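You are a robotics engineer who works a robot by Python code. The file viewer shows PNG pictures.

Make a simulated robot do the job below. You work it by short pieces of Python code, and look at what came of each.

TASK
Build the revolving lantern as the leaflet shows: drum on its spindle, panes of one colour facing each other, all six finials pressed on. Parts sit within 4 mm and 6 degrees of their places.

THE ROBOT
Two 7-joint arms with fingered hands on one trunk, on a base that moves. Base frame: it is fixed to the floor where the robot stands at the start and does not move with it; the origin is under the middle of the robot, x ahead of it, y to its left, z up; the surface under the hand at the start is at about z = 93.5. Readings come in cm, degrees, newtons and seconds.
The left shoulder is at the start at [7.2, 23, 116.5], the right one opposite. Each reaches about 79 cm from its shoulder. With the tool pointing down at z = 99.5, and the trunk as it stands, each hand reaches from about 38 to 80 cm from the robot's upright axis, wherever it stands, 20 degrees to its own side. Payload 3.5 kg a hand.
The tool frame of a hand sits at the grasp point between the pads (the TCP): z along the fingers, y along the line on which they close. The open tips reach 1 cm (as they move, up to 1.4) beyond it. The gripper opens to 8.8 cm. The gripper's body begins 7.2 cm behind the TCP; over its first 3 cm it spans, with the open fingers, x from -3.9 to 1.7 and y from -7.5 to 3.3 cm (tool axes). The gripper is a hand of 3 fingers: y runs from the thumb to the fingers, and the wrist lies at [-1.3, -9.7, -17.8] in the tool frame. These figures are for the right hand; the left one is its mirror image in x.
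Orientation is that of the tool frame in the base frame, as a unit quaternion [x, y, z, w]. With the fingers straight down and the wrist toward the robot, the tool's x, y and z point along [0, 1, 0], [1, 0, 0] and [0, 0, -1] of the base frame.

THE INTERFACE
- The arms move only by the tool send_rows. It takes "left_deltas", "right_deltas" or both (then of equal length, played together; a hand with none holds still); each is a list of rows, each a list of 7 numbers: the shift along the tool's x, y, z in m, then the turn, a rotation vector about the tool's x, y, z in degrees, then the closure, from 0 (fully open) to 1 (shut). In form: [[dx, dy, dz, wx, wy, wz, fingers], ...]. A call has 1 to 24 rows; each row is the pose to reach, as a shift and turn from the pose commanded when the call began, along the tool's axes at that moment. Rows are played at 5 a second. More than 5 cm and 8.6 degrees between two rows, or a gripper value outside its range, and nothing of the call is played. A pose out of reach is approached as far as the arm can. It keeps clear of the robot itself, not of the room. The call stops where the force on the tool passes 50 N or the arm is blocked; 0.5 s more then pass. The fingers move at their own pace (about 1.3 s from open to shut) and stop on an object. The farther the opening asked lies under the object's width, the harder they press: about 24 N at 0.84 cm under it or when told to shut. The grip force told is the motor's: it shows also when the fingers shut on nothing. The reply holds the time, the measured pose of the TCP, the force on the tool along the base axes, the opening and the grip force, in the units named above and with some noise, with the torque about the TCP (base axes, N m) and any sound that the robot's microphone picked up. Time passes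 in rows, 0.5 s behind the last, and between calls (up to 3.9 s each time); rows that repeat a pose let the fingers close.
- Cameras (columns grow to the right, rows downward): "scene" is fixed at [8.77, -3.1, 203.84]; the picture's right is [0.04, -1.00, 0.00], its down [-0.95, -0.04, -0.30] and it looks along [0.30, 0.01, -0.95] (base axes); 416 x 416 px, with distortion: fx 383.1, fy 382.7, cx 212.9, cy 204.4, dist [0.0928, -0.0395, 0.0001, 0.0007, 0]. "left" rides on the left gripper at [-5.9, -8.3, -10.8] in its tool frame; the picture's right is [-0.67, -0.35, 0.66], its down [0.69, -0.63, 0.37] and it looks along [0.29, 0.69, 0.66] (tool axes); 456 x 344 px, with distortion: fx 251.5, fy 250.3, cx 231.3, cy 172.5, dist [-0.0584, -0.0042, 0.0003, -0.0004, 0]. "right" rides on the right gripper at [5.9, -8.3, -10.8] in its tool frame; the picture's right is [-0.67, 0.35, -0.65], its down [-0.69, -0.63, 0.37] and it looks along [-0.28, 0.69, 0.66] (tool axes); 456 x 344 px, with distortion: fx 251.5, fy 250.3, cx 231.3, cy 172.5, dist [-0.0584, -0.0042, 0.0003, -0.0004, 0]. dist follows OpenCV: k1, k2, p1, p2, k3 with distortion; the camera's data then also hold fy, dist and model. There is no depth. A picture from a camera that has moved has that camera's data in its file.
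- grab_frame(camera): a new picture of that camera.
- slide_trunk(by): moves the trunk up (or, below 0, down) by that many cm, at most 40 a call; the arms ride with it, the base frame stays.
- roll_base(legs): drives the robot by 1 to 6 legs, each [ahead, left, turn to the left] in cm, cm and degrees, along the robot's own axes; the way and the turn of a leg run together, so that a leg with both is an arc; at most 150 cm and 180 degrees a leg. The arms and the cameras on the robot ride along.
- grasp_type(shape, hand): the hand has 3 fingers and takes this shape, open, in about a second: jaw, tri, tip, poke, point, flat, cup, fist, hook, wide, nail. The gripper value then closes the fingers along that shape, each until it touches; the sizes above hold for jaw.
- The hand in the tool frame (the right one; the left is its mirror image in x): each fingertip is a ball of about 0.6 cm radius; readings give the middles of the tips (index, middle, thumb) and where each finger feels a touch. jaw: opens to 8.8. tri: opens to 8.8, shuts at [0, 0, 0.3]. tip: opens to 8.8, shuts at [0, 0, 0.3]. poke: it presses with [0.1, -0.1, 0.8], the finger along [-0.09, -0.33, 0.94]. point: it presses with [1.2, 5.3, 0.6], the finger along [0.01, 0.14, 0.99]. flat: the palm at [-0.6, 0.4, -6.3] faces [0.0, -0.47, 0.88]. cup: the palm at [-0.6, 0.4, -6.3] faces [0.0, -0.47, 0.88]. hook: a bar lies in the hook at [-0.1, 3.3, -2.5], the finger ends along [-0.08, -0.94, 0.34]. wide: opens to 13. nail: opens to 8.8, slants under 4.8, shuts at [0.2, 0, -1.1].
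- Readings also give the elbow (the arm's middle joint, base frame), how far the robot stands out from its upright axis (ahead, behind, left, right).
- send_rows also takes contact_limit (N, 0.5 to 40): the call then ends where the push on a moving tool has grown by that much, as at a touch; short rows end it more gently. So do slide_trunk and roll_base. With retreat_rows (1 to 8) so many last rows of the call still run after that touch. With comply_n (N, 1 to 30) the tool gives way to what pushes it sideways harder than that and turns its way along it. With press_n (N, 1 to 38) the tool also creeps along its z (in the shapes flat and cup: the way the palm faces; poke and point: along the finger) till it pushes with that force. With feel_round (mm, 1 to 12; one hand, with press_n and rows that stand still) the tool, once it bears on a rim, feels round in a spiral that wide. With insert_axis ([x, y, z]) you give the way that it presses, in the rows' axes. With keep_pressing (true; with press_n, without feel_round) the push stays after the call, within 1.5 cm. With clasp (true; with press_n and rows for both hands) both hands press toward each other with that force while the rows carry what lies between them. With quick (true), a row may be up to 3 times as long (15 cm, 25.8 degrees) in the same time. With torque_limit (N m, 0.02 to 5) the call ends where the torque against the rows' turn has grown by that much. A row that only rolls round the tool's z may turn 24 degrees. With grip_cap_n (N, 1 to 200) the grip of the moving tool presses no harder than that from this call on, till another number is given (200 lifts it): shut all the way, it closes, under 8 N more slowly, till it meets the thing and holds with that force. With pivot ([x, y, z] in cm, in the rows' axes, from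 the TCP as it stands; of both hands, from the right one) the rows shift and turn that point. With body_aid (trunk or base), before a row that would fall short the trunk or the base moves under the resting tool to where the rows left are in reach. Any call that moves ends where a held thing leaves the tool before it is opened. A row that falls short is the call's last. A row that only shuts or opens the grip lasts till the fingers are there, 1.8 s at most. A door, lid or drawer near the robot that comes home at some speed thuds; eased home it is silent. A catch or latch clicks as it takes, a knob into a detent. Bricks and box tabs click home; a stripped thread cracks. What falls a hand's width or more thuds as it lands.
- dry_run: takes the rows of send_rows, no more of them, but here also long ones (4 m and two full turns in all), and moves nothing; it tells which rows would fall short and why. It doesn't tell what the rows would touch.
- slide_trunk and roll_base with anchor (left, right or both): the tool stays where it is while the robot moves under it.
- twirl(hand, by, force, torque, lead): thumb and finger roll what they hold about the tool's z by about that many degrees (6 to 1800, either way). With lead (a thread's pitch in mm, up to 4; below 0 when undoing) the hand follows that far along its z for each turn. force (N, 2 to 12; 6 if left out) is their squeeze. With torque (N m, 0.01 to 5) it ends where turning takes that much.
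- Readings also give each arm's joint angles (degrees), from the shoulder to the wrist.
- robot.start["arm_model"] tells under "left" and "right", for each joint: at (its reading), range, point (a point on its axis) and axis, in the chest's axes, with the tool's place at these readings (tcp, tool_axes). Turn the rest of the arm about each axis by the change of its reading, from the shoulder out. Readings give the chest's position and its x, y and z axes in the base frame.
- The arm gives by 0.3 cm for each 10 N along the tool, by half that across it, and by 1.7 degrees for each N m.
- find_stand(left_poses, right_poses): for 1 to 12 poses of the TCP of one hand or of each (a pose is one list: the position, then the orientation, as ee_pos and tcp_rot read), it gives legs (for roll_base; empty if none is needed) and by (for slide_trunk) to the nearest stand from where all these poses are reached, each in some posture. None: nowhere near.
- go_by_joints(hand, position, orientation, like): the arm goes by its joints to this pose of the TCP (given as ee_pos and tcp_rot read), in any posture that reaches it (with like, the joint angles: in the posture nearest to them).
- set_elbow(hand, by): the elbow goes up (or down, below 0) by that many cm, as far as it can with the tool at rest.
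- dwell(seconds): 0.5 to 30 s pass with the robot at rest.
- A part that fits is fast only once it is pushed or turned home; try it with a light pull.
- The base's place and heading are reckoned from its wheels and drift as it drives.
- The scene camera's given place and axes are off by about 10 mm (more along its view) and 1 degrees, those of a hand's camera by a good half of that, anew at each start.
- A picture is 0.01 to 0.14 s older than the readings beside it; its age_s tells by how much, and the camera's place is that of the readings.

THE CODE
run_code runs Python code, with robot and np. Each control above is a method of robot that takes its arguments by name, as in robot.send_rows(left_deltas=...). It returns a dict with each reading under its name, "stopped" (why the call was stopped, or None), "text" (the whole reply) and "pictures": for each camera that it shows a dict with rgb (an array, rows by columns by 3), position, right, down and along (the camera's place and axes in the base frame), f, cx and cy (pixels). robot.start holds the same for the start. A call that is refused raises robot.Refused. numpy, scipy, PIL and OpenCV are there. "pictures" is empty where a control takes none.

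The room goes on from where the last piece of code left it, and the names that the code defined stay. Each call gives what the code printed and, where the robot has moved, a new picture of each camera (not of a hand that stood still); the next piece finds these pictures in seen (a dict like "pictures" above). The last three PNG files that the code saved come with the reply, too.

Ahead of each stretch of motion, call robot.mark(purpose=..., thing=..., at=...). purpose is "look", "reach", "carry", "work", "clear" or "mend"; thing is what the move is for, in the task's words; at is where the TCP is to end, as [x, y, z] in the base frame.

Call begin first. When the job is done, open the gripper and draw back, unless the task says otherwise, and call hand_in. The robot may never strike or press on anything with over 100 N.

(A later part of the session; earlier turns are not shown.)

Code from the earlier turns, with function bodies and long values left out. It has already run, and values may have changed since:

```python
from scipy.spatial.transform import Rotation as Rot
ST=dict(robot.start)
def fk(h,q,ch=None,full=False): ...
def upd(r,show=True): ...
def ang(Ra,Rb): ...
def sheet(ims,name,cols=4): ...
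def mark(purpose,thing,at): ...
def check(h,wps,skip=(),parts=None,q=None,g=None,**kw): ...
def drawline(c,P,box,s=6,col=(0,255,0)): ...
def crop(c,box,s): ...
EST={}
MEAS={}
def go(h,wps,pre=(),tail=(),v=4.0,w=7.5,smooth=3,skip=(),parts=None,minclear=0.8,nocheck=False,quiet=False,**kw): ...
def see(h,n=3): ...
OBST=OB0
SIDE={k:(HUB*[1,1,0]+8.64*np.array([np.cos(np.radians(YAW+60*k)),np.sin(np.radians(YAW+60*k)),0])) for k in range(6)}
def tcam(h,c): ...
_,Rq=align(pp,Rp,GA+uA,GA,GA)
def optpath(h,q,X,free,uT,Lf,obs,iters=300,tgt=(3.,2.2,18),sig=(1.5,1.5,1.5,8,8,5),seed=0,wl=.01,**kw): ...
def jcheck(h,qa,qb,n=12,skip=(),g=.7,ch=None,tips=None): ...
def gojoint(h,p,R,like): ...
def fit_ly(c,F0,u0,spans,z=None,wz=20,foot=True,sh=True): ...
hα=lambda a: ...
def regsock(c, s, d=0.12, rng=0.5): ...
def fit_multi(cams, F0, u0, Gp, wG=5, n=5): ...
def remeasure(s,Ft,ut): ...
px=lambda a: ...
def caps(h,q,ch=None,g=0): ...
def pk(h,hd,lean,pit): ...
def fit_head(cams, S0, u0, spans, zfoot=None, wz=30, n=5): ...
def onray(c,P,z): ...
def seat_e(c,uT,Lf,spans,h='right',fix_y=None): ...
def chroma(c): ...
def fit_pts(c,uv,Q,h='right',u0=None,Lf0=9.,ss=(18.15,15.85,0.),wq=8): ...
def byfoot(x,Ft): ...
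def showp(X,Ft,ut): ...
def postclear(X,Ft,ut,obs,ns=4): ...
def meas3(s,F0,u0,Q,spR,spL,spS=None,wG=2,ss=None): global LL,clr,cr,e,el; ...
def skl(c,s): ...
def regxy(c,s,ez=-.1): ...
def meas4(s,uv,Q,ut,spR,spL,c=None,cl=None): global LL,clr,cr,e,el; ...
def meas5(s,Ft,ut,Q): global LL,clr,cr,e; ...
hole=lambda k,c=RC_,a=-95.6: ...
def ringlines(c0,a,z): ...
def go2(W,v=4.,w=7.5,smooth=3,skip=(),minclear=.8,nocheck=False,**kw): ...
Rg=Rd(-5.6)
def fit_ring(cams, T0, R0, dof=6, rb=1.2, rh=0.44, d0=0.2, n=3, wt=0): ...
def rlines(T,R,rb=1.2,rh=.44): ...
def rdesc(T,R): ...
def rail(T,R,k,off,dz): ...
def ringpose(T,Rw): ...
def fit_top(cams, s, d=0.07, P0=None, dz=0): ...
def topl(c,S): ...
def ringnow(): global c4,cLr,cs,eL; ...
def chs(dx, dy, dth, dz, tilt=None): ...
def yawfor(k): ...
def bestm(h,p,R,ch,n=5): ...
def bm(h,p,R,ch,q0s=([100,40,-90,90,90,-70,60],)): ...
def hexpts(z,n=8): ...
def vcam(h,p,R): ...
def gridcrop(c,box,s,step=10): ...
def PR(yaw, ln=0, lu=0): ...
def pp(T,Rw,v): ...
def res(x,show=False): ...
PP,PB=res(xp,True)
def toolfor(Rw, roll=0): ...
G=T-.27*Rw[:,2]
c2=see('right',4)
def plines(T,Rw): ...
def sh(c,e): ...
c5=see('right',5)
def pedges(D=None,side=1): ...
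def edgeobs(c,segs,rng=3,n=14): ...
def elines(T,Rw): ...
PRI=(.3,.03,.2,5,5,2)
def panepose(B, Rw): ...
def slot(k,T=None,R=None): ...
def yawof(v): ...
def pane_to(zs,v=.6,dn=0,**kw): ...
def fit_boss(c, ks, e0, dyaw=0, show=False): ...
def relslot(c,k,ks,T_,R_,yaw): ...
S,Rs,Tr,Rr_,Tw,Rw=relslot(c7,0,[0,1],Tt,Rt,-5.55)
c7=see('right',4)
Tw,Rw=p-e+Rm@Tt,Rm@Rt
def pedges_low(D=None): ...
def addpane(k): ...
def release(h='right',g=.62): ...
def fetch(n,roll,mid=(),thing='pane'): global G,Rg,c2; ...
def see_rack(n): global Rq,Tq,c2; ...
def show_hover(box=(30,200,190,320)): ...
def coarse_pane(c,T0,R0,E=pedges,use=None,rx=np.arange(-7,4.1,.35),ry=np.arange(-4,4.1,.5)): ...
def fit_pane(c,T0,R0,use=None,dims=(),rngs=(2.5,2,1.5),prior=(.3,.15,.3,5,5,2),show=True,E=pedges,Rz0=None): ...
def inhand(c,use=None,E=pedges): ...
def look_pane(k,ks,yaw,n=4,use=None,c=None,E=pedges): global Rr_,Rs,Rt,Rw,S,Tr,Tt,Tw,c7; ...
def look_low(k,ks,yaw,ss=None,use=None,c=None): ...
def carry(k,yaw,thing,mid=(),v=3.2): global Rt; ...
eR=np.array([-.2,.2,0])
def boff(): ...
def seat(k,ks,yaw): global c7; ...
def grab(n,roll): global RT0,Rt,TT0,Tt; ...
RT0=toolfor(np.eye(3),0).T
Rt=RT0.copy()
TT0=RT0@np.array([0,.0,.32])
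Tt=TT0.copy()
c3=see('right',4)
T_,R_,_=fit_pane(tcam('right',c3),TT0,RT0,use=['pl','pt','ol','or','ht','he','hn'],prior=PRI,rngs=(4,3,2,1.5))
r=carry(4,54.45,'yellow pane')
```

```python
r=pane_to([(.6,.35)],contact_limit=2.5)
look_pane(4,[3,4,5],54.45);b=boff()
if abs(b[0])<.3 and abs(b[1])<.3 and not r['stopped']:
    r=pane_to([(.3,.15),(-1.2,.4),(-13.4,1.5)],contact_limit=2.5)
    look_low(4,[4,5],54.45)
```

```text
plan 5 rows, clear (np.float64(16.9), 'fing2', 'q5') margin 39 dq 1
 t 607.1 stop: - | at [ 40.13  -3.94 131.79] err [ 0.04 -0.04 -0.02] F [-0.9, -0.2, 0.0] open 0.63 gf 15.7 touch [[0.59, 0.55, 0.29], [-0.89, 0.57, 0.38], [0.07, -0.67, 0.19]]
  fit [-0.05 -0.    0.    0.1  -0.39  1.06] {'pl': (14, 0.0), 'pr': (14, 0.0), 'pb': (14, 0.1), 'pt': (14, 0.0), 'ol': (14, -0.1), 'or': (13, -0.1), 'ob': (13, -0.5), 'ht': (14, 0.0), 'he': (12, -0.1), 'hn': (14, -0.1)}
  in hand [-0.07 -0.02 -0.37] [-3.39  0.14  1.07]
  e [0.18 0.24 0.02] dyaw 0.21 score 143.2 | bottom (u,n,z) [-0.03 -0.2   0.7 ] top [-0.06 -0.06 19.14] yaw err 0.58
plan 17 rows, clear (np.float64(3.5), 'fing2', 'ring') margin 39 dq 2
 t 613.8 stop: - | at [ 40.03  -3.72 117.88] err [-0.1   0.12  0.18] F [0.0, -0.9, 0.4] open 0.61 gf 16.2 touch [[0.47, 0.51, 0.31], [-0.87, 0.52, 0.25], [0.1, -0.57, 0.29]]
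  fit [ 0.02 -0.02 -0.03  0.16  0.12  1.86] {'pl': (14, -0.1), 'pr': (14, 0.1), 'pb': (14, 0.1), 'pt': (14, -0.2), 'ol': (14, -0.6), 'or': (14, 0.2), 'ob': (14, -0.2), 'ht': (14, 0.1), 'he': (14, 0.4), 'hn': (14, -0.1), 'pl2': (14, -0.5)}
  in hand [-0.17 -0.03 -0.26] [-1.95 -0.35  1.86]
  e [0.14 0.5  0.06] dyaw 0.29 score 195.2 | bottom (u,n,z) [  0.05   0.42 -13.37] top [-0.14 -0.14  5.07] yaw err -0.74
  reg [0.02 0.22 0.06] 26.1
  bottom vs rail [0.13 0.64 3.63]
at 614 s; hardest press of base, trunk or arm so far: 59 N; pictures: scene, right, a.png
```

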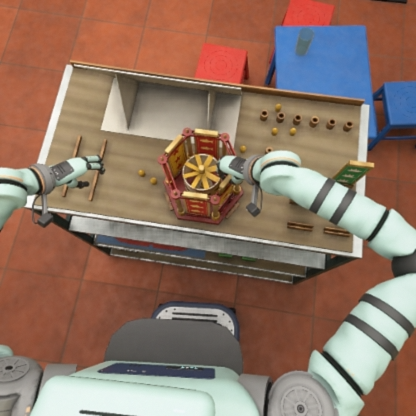

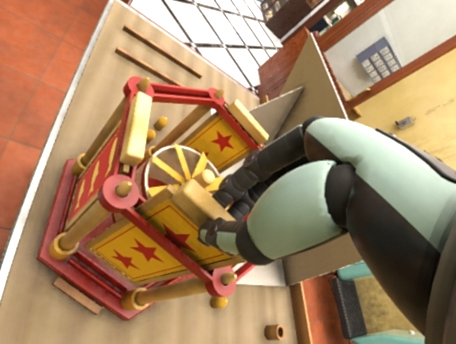

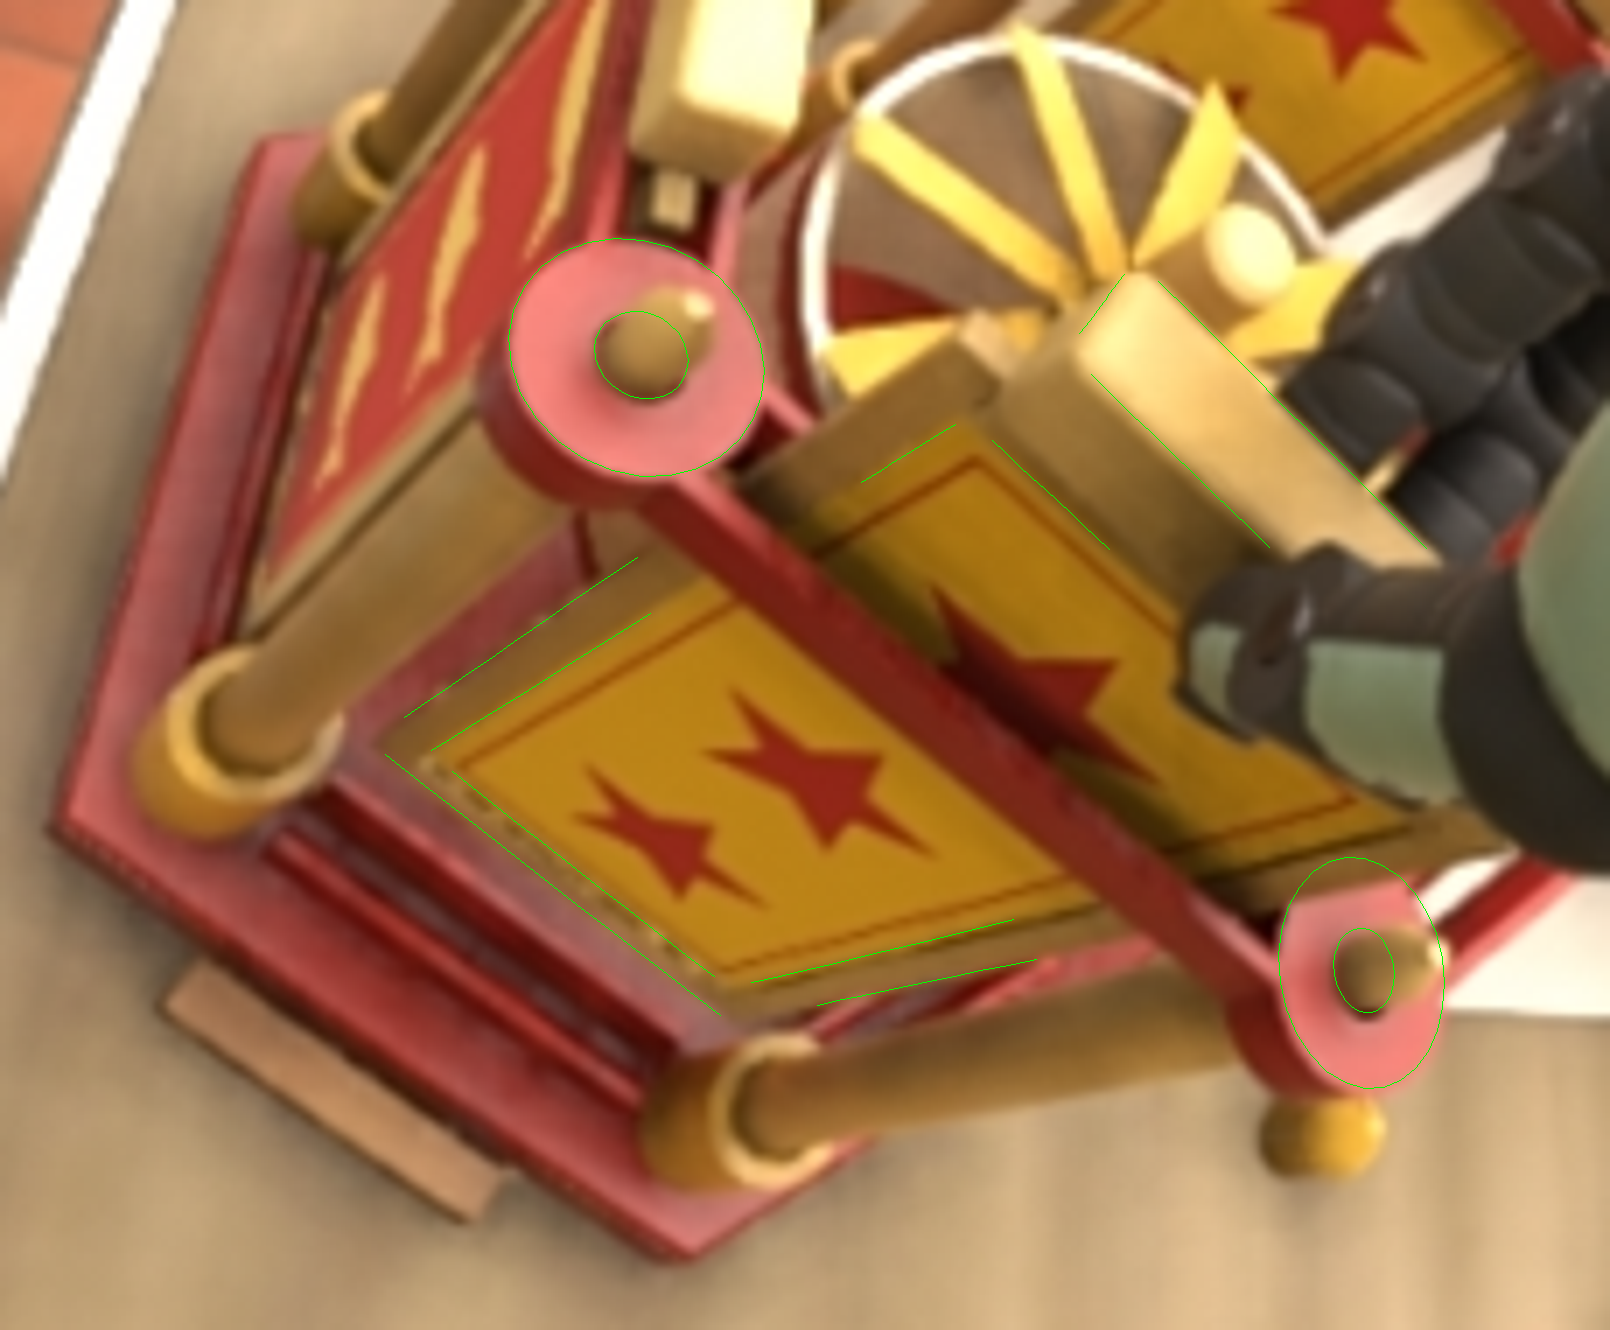

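```python
S=S-.18*Rs[:,1];Rs=PR(yawof(Rs[:,1]),.5)
r=pane_to([(-13.9,.15),(-15.0,.4)],contact_limit=2.5,skip=('ring',))
look_low(4,[4,5],54.45)
```

```text
plan 9 rows, clear (np.float64(4.0), 'fing2', 'q4') margin 40 dq 1
 t 615.9 stop: - | at [ 40.09  -3.78 116.18] err [ 0.11 -0.22 -0.07] F [-0.5, -0.2, -0.6] open 0.61 gf 16.1 touch [[0.51, 0.47, 0.33], [-0.85, 0.42, 0.29], [0.1, -0.76, 0.28]]
  fit [-0.03 -0.   -0.02 -0.05 -0.2   2.02] {'pl': (14, -0.0), 'pr': (14, 0.1), 'pb': (14, -0.1), 'pt': (14, 0.1), 'ol': (14, 0.1), 'or': (12, -0.1), 'ob': (14, 0.2), 'ht': (13, 0.0), 'he': (13, 0.1), 'hn': (14, 0.1), 'pl2': (10, 0.5)}
  in hand [-0.04 -0.08 -0.32] [-1.44  0.32  2.02]
  e [0.19 0.2  0.01] dyaw 0.28 score 187.0 | bottom (u,n,z) [ -0.21  -0.02 -14.95] top [0.13 0.03 3.49] yaw err -0.50
  reg [0.13 0.1  0.01] 24.8
  bottom vs rail [-0.19  0.01  2.05]
at 616 s; hardest press of base, trunk or arm so far: 59 N; pictures: scene, right, a.png
```

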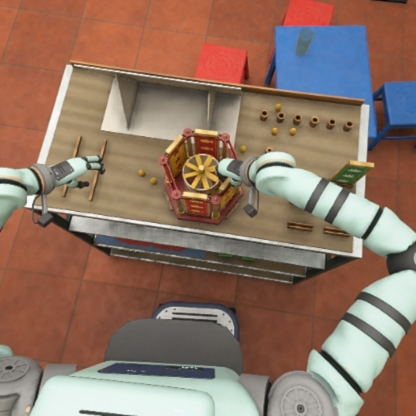

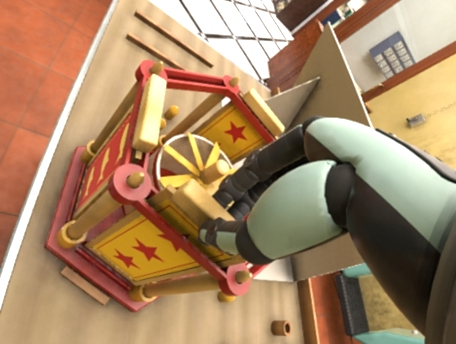

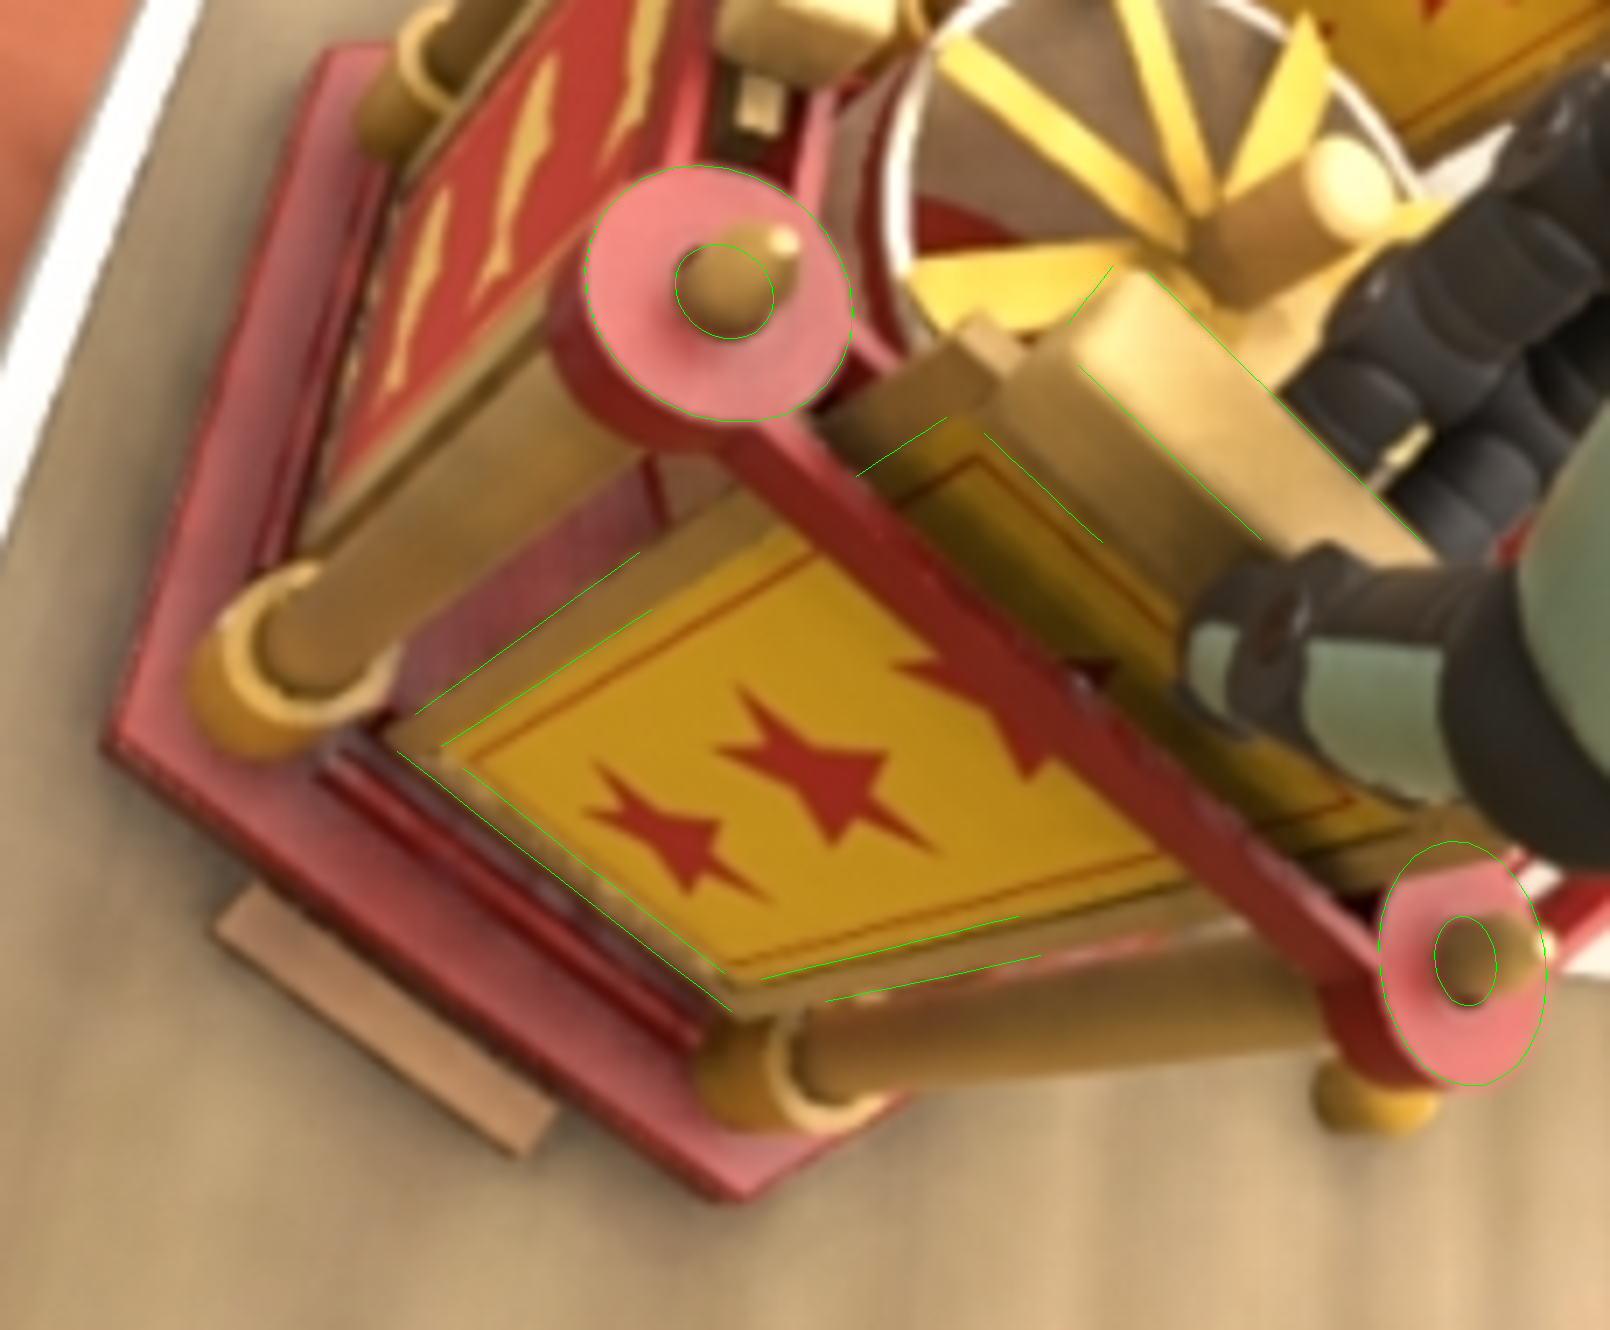

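```python
def seat(k,ks,yaw,zs=((-14,.3),(-16.4,.5),(-17.4,.25))):
    global c7
    r=pane_to(zs,contact_limit=2.5,skip=('stand','ring'))
    c7=see('right',4);relslot(c7,k,ks,Tt,Rt,yaw);crop(c7,(30,140,260,330),6).save('a.png')
    cl=see('left',4);crop(cl,(190,0,456,210),5).save('b.png');return r
r=seat(4,[4,5],54.45,((-16.4,.4),(-17.4,.25)))
```

```text
plan 10 rows, clear (np.float64(3.6), 'fing2', 'q5') margin 41 dq 1
 t 618.2 stop: stopped in row 9 (right hand): the force on the tool changed by as much as  | at [ 40.22  -3.89 114.12] err [ 0.05 -0.02  0.38] F [-0.4, 0.3, 0.4] open 0.61 gf 15.8 touch [[0.52, 0.45, 0.28], [-0.91, 0.5, 0.31], [0.06, -0.72, 0.29]]
  e [ 0.26  0.12 -0.  ] dyaw 0.47 score 192.5 | bottom (u,n,z) [  0.12   0.06 -17.01] top [0.05 0.04 1.44] yaw err -0.05
at 618 s; hardest press of base, trunk or arm so far: 59 N; pictures: scene, right, a.png, b.png
```

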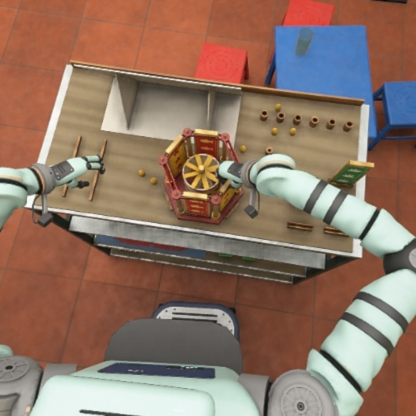

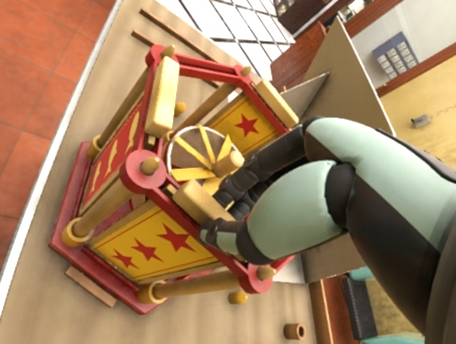

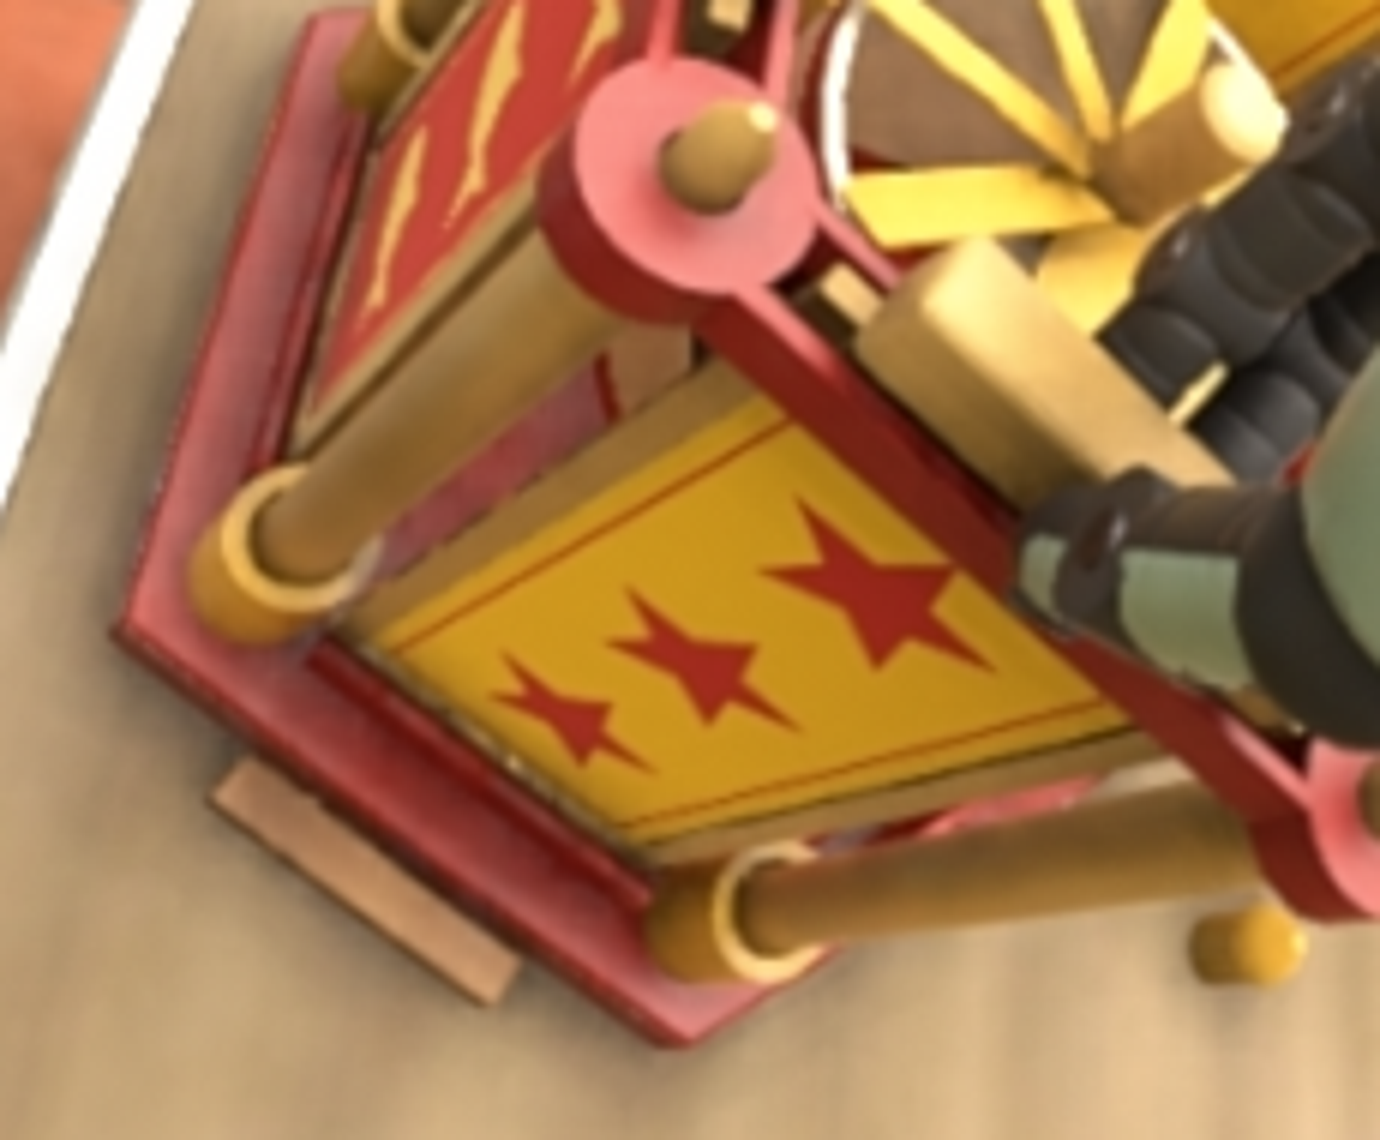

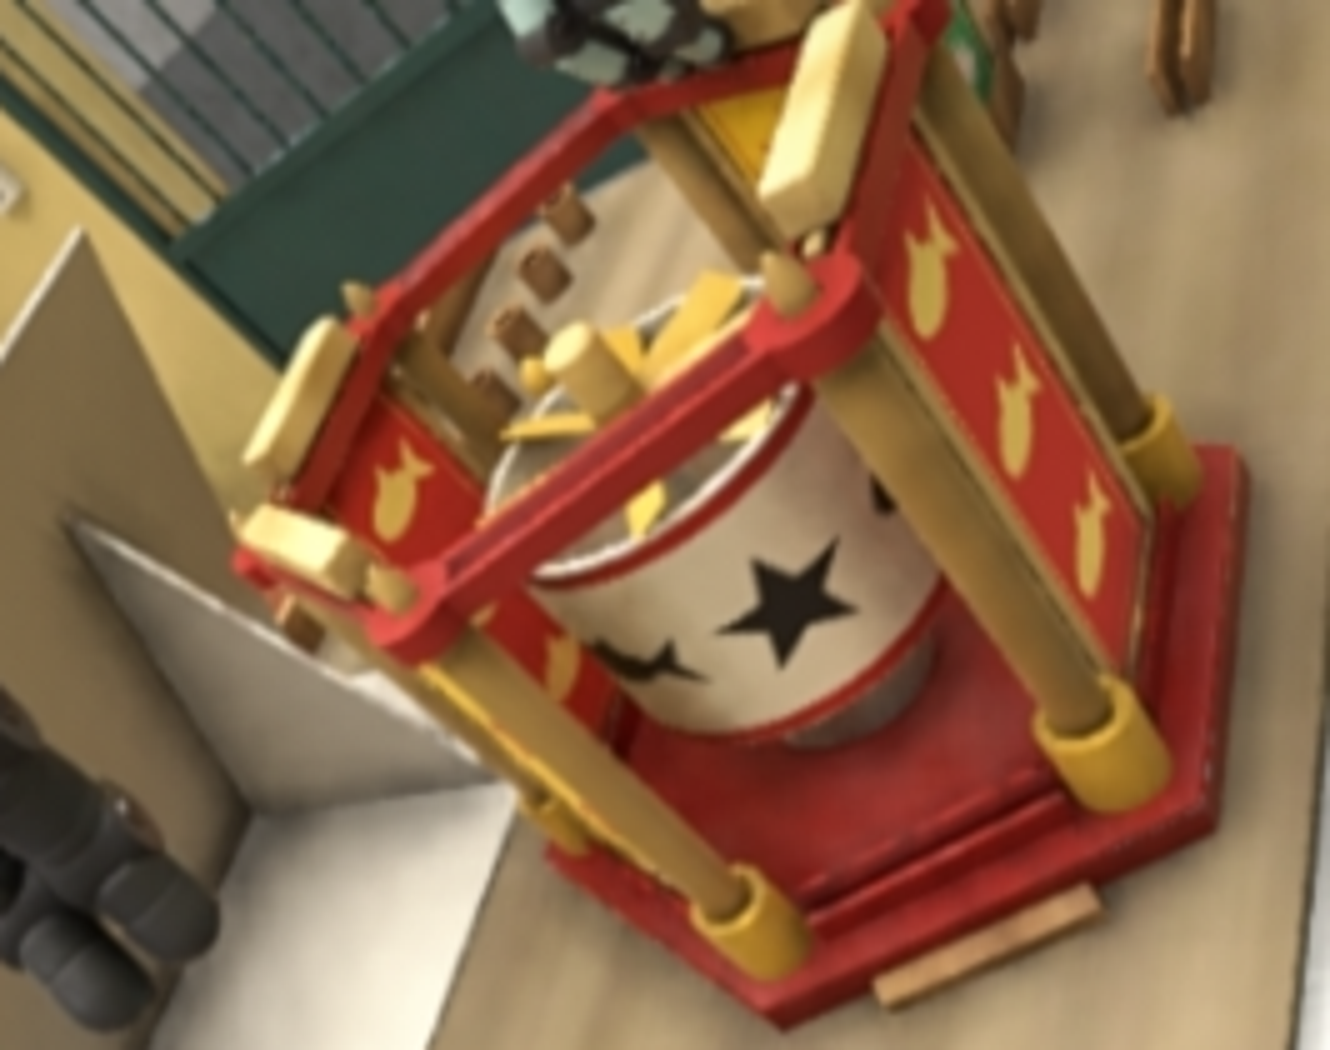

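```python
def simseq(q,roll,n,k):
    T,Rw_=PP[n];Rg=toolfor(Rw_,roll);G=T-.3*Rw_[:,2];p,R=fk('right',q)
    q1,_,_=check('right',[(p+[0,0,3.2],R,.62),(G+[0,0,4.2],Rg,.62),(G,Rg,.62)],q=q,skip=(n,'ring','p4','p2','p5'),g=.62)
    Re=toolfor(PR(114.45,-2),roll);pe=SIDE[k]+[0,0,133]
    q2,_,_=check('right',[(np.r_[G[:2],132],Rg,1),(np.r_[.12*G[:2]+.88*pe[:2],135],Re,1),(pe,Re,1)],q=q1,skip=(n,),g=1)
    q3,_,_=check('right',[(pe-[0,0,19],Re,1)],q=q2,skip=('ring',n),g=1);return q3
q=np.array(ST['right_joint angles'])
for roll in(-12,-20):
    print(roll);q3=simseq(q,roll,'G1',2);simseq(q3,roll,'G2',5)
```

```text
-12
check right rows 13 ikerr 0.01 margin 28 dq 9 clear (np.float64(2.5), 'fing2', 'q5') q [ 76.  78. -87. 114.  66. -74.  92.] elbow [ 12. -42. 139.]
check right rows 25 ikerr 0.02 margin 15 dq 8 clear (np.float64(8.1), 'fing', 'G2') q [ 96.  30. -59.  62. 148. -94. -36.] elbow [ 25. -19. 142.]
check right rows 7 ikerr 0.02 margin 17 dq 4 clear (np.float64(3.6), 'fing2', 'q2') q [ 76.  26. -63.  68. 130. -77. -49.] elbow [ 24. -21. 130.]
check right rows 20 ikerr 0.01 margin 34 dq 7 clear (np.float64(2.0), 'fing2', 'q5') q [ 64.  77. -73.  88.  72. -58.  60.] elbow [ 11. -43. 136.]
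check right rows 24 ikerr 0.01 margin 3 dq 8 clear (np.float64(7.2), 'thumb', 'G1') q [  94.   35.  -54.   37.  159. -120.  -47.] elbow [ 24. -22. 142.]
check right rows 7 ikerr 0.02 margin 6 dq 5 clear (np.float64(3.5), 'fing2', 'q0') q [ 73.  33. -53.  48. 142. -99. -64.] elbow [ 24. -25. 131.]
-20
check right rows 13 ikerr 0.01 margin 27 dq 10 clear (np.float64(2.5), 'fing2', 'q5') q [ 79.  74. -90. 114.  67. -84.  95.] elbow [ 13. -41. 139.]
check right rows 25 ikerr 0.02 margin 22 dq 8 clear (np.float64(8.4), 'fing', 'G2') q [ 93.  34. -59.  72. 140. -84. -39.] elbow [ 24. -22. 141.]
check right rows 7 ikerr 0.02 margin 25 dq 4 clear (np.float64(3.6), 'fing2', 'q2') q [ 73.  30. -63.  77. 122. -68. -51.] elbow [ 24. -23. 130.]
check right rows 20 ikerr 0.01 margin 37 dq 9 clear (np.float64(2.0), 'fing2', 'q5') q [ 64.  75. -72.  90.  66. -68.  64.] elbow [ 12. -42. 135.]
check right rows 24 ikerr 0.01 margin 11 dq 8 clear (np.float64(6.4), 'cam', 'G1') q [  88.   41.  -50.   52.  151. -108.  -52.] elbow [ 23. -26. 140.]
check right rows 7 ikerr 0.02 margin 14 dq 4 clear (np.float64(3.5), 'fing2', 'q0') q [ 68.  38. -50.  59. 135. -90. -68.] elbow [ 22. -28. 129.]
at 618 s; hardest press of base, trunk or arm so far: 59 N; pictures: none, as the robot has not moved
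```

```python
ROLL=-20
def fetch(n,roll,mid=(),thing='pane',dep=.36):
    global G,Rg,c2
    T,Rw_=PP[n];Rg=toolfor(Rw_,roll);G=T-dep*Rw_[:,2]+.08*Rw_[:,1]+.05*Rw_[:,0]
    mark('reach',thing,G);p,R=EST['right']
    r=go('right',[(p+[0,0,3.4],R,.62,1.6)]+list(mid)+[(G+eR+4.4*Rw_[:,2],Rg,.62),(G+eR+1.8*Rw_[:,2],Rg,.62,1.5),(G+eR,Rg,.62,.8)],v=3.6,skip=(n,'ring','p0','p1','p2','p3','p4','p5'))
    print(r['right_joint angles']);return see_rack(n)
def see_rack(n):
    global c2,Tq,Rq
    T,Rw_=PP[n];c2=see('right',4);Tq,Rq,_=fit_pane(c2,T+eR,Rw_,use=['pl','pt','ol','or','ht','he','hn'],prior=(.4,.4,.08,1,1,2),rngs=(4,3,2,1.5));p,Rm=MEAS['right']
    print('  e',(Tq-T).round(2),'TCP in pane',(Rq.T@(p-Tq)).round(2),'rot',Rot.from_matrix(Rw_.T@Rq).as_rotvec(degrees=True).round(1))
    drawline(c2,elines(Tq,Rq),(20,120,270,310),6).save('a.png')
eR=np.array([-.12,.1,0])
mark('clear','yellow pane',EST['right'][0]+[0,0,3]);release();addpane(4)
fetch('G1',ROLL,thing='green pane')
```

```text
t 620.0 stop: - | at [ 40.13  -3.73 114.24] err [-0.1   0.17  0.06] F [0.0, 0.3, -0.8] open 3.13 gf 0.0 touch None
plan 17 rows, clear (np.float64(2.4), 'fing2', 'q5') margin 27 dq 10
 t 623.7 stop: - | at [ 40.95 -26.18 112.5 ] err [-0.25 -0.1  -0.03] F [0.5, 0.6, -1.0] open 3.15 gf 0.1 touch None
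[77.9, 74.3, -89.1, 114.5, 67.1, -84.9, 95.7]
  fit [ 0.03  0.03 -0.02  0.09 -0.07 -3.16] {'pl': (14, 0.0), 'pt': (14, -0.2), 'ol': (14, -0.2), 'or': (14, -0.2), 'ht': (13, 0.1), 'he': (14, 0.9), 'hn': (14, -0.1)}
  e [-0.09  0.12 -0.02] TCP in pane [-0.09 -0.2  -0.35] rot [ 0.1 -0.1 -3.2]
at 624 s; hardest press of base, trunk or arm so far: 59 N; pictures: scene, right, a.png
```

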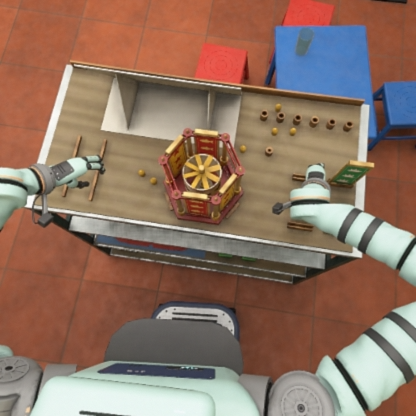

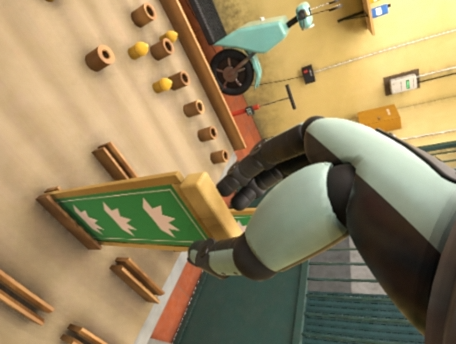

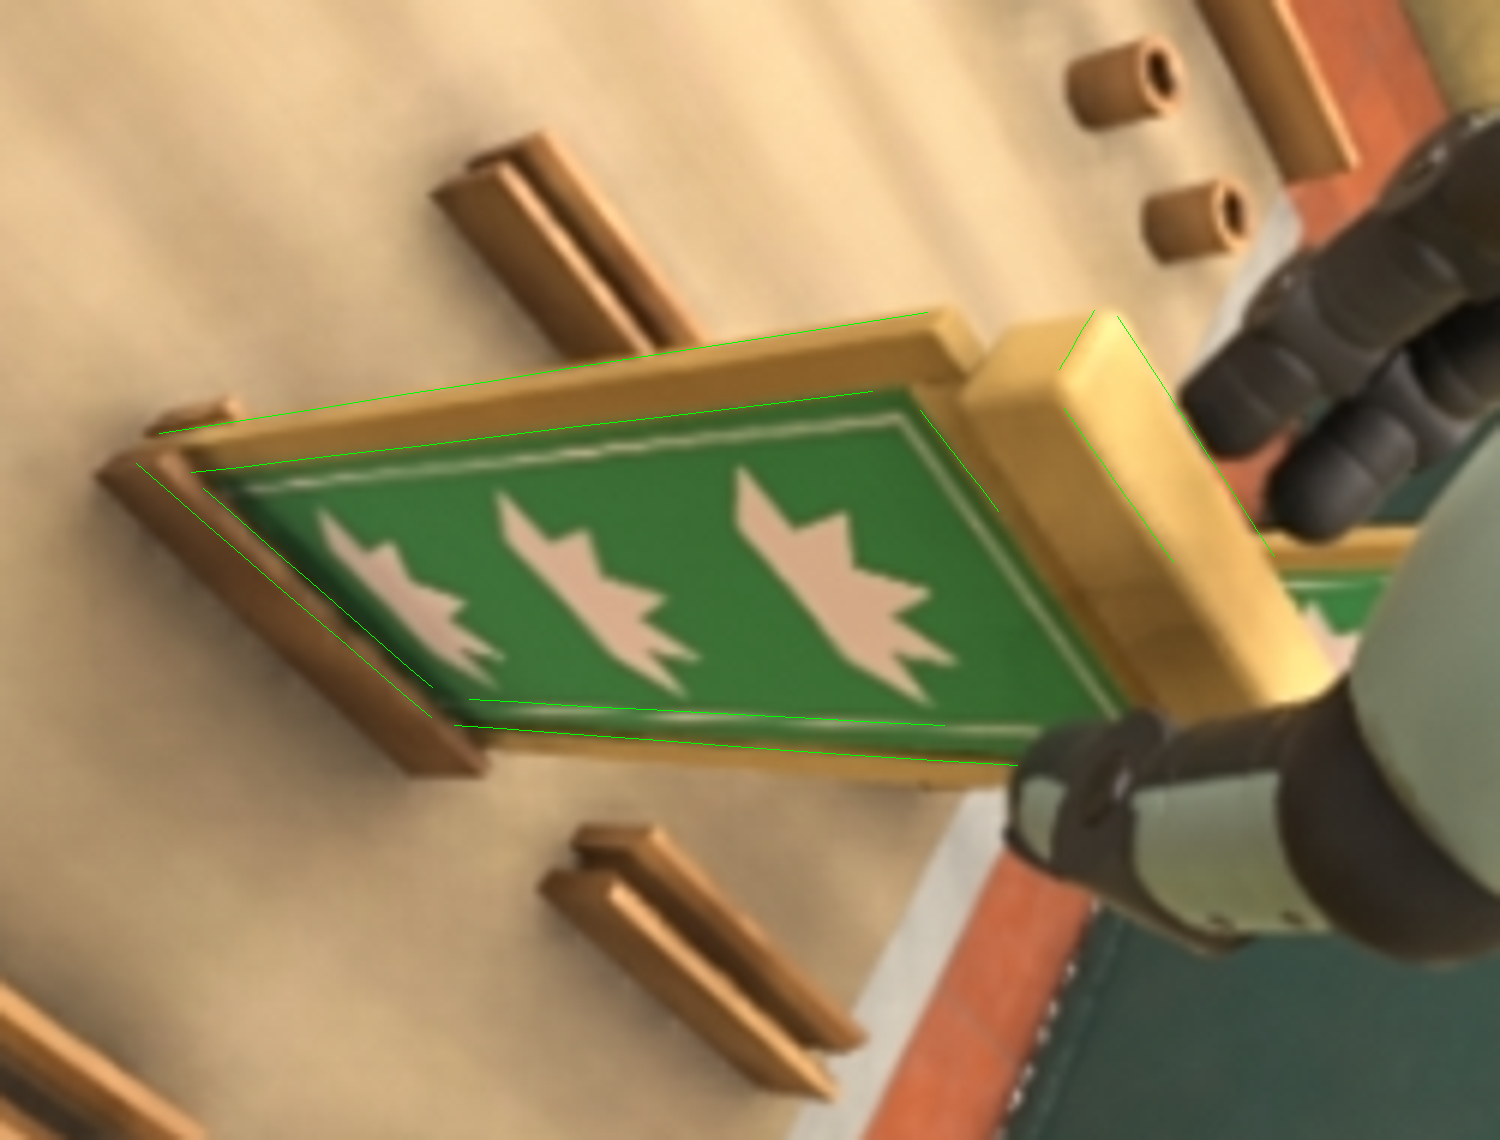

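```python
def see_rack(n,c=None):
    global c2,Tq,Rq
    T,Rw_=PP[n];c2=c or see('right',4);Tq,Rq,_=fit_pane(c2,T+eR,Rw_,use=['pl','pt','ol','ht','he','hn'],prior=(.4,.4,.08,.3,.3,.3),rngs=(4,3,2),show=False)
    Tq,Rq,_=fit_pane(c2,Tq,Rq,use=['pl','pr','pt','ol','or','ht','he','hn'],prior=(.4,.4,.08,1,1,1),rngs=(2,1.5));p,Rm=MEAS['right']
    print('  e',(Tq-T).round(2),'TCP in pane',(Rq.T@(p-Tq)).round(2),'rot',Rot.from_matrix(Rw_.T@Rq).as_rotvec(degrees=True).round(1))
    drawline(c2,elines(Tq,Rq),(20,120,270,310),6).save('a.png')
see_rack('G1',c2)
def grab(n,roll,dep=.36):
    global TT0,RT0,Rt,Tt
    p,Rm=MEAS['right'];EST['right']=(p,Rm);R=toolfor(Rq,roll);Gc=Tq-dep*Rq[:,2]+.08*Rq[:,1]+.05*Rq[:,0]
    if ang(R,Rm)<1.2: R=Rm
    d=Rq.T@(Gc-p)
    if abs(d[0])<.3 and -.3<d[1]<.15 and abs(d[2])<.13: Gc=p
    r=go('right',[(Gc,R,.72)],tail=(.86,1.,1.,1.,1.),smooth=1,nocheck=True,grip_cap_n=16)
    if r['right_grip_force']<12: r=upd(robot.dwell(seconds=.5))
    RT0=toolfor(np.eye(3),roll).T;Rt=RT0.copy();TT0=RT0@np.array([-.05,.0,dep]);Tt=TT0.copy();OBST.pop(n,None)
    assert len(r['right_touch'])>=3 and r['right_grip_force']>12
if abs(Rot.from_matrix(PP['G1'][1].T@Rq).as_rotvec(degrees=True)[2])<1.5:
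    grab('G1',ROLL);c3=see('right',4);crop(c3,(130,150,270,280),8).save('b.png')
```

```text
fit [ 0.03 -0.07  0.06 -0.32 -0.18  0.65] {'pl': (14, -0.0), 'pr': (14, 0.3), 'pt': (14, 0.0), 'ol': (14, -0.3), 'or': (13, -0.9), 'ht': (14, 0.1), 'he': (14, 0.3), 'hn': (14, -0.7)}
  e [-0.32  0.18  0.09] TCP in pane [-0.14  0.04 -0.47] rot [-0.4 -0.2  0.6]
 t 626.2 stop: - | at [ 40.97 -26.17 112.54] err [0.02 0.01 0.04] F [1.3, -0.2, 1.1] open 0.73 gf 16.1 touch [[0.62, 0.56, 0.32], [-0.82, 0.51, 0.34], [0.01, -0.71, 0.24]]
at 626 s; hardest press of base, trunk or arm so far: 59 N; pictures: scene, right, a.png, b.png
```

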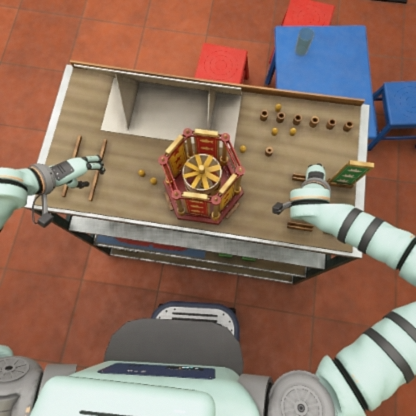

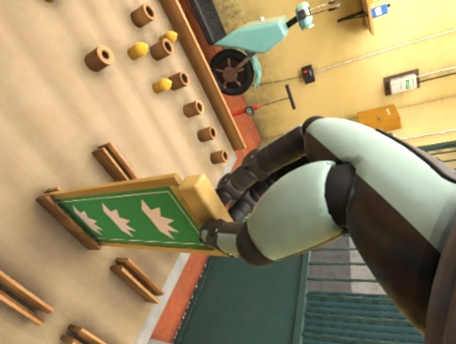

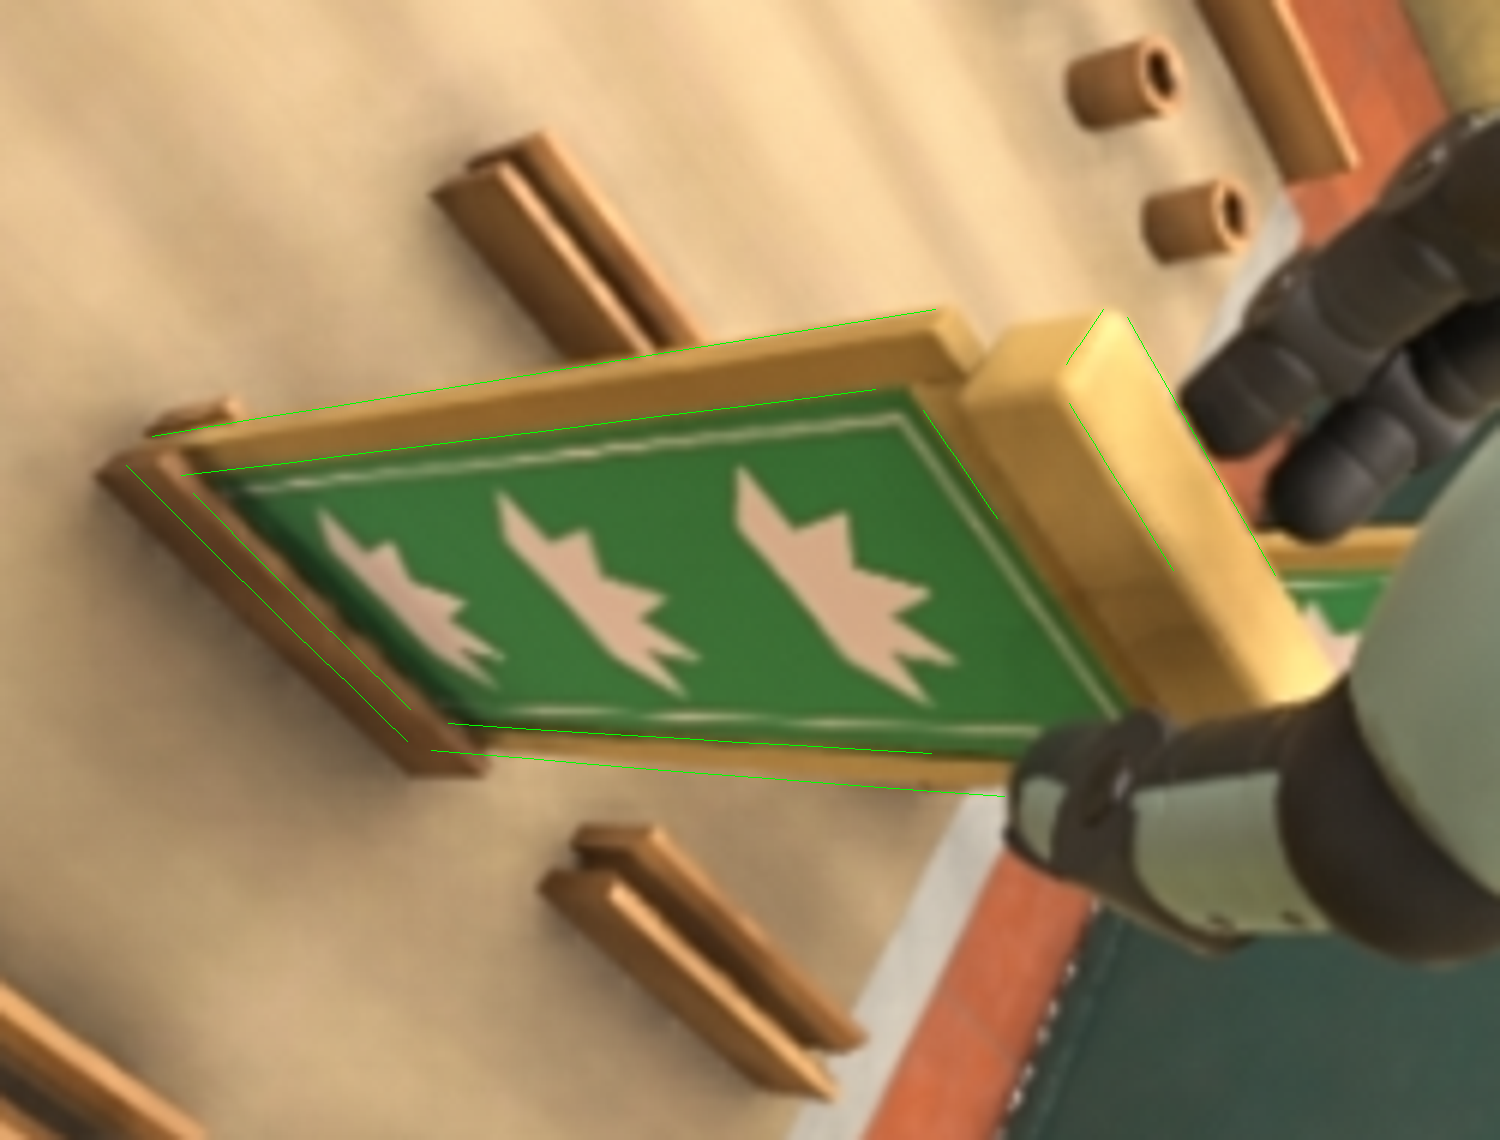

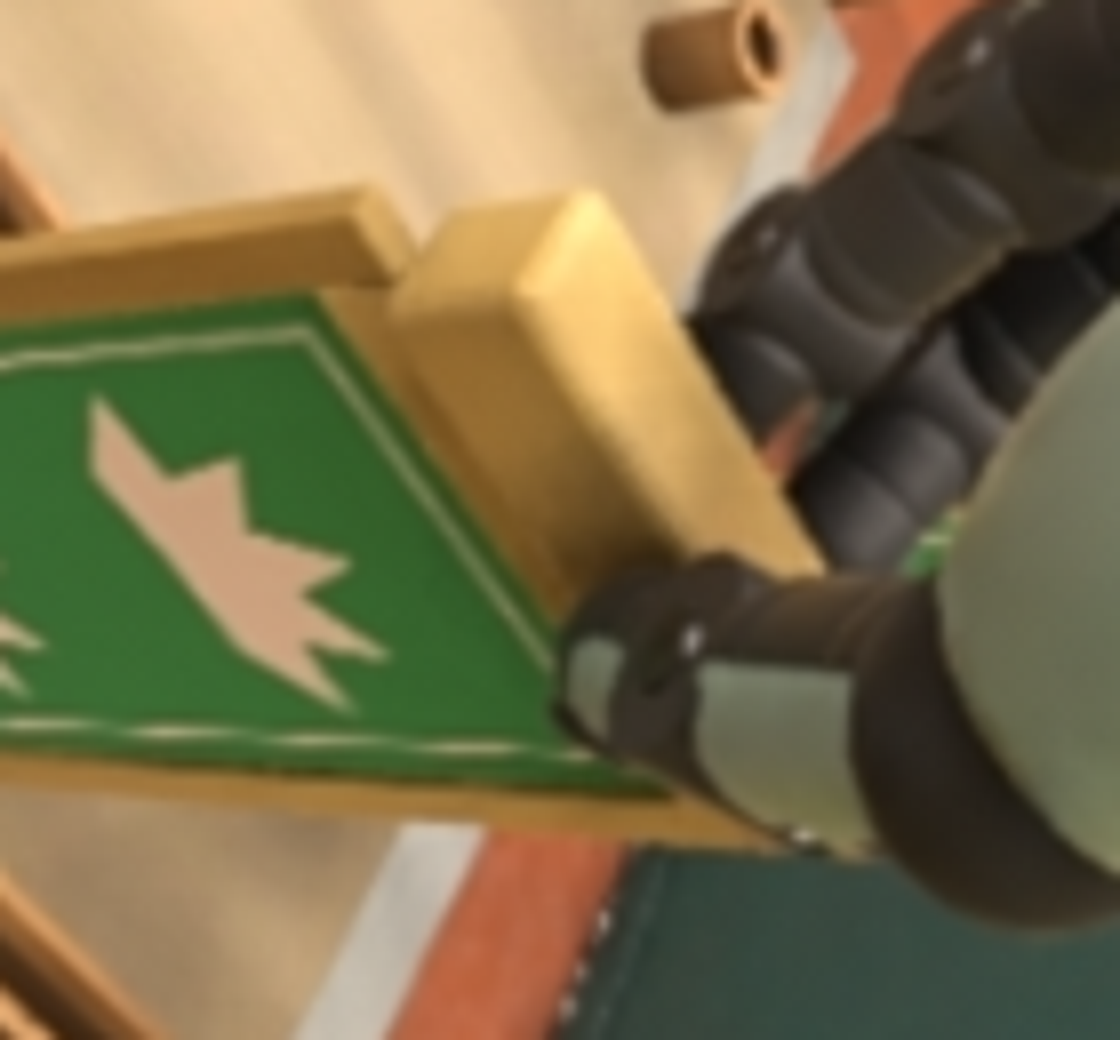

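```python
BOX=(0,120,240,310)
def look_pane(k,ks,yaw,n=4,use=None,c=None,E=pedges):
    global Tt,Rt,c7,S,Rs,Tr,Rr_,Tw,Rw
    c7=c or see('right',n);Tt,Rt=inhand(c7,use,E)
    print('  in hand',Tt.round(2),Rot.from_matrix(RT0.T@Rt).as_rotvec(degrees=True).round(2))
    S,Rs,Tr,Rr_,Tw,Rw=relslot(c7,k,ks,Tt,Rt,yaw)
    vis=[l for l in rlines(Tr,Rr_) if np.all((l-c7['position'])@c7['along']>.6*np.linalg.norm(l-c7['position'],axis=1))]
    drawline(c7,vis+[np.linspace(pp(Tw,Rw,a),pp(Tw,Rw,b),10) for a,b,w in E().values()],BOX,7).save('a.png')
r=carry(2,114.45,'green pane')
look_pane(2,[2,3],114.45)
cl=see('left',4);crop(cl,(130,0,456,210),5).save('b.png')
```

```text
plan 37 rows, clear (np.float64(8.1), 'fing', 'G2') margin 23 dq 7
 t 634.5 stop: - | at [ 41.67  11.22 132.97] err [ 0.2   0.14 -0.02] F [0.0, 0.5, 0.5] open 0.74 gf 16.0 touch [[1.0, 0.38, 0.19], [-0.81, 0.74, 0.28], [0.11, -0.81, 0.23]]
[91.4, 32.6, -54.5, 72.0, 137.1, -86.3, -36.8]
  fit [-0.    0.    0.01 -0.31 -0.47 -2.41] {'pl': (14, 0.1), 'pr': (14, 0.4), 'pb': (8, -0.2), 'pt': (0, 9.0), 'ol': (10, -0.8), 'or': (7, -0.4), 'ob': (10, 0.7), 'ht': (14, -0.2), 'he': (14, -0.0), 'hn': (14, 0.6)}
  in hand [-0.16 -0.07 -0.12] [ 0.03  0.04 -2.41]
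  e [-0.09  0.09  0.04] dyaw -0.00 score 145.8 | bottom (u,n,z) [-0.63  0.77  1.65] top [-0.59  0.11 20.09] yaw err 2.28
at 634 s; hardest press of base, trunk or arm so far: 59 N; pictures: scene, right, a.png, b.png
```

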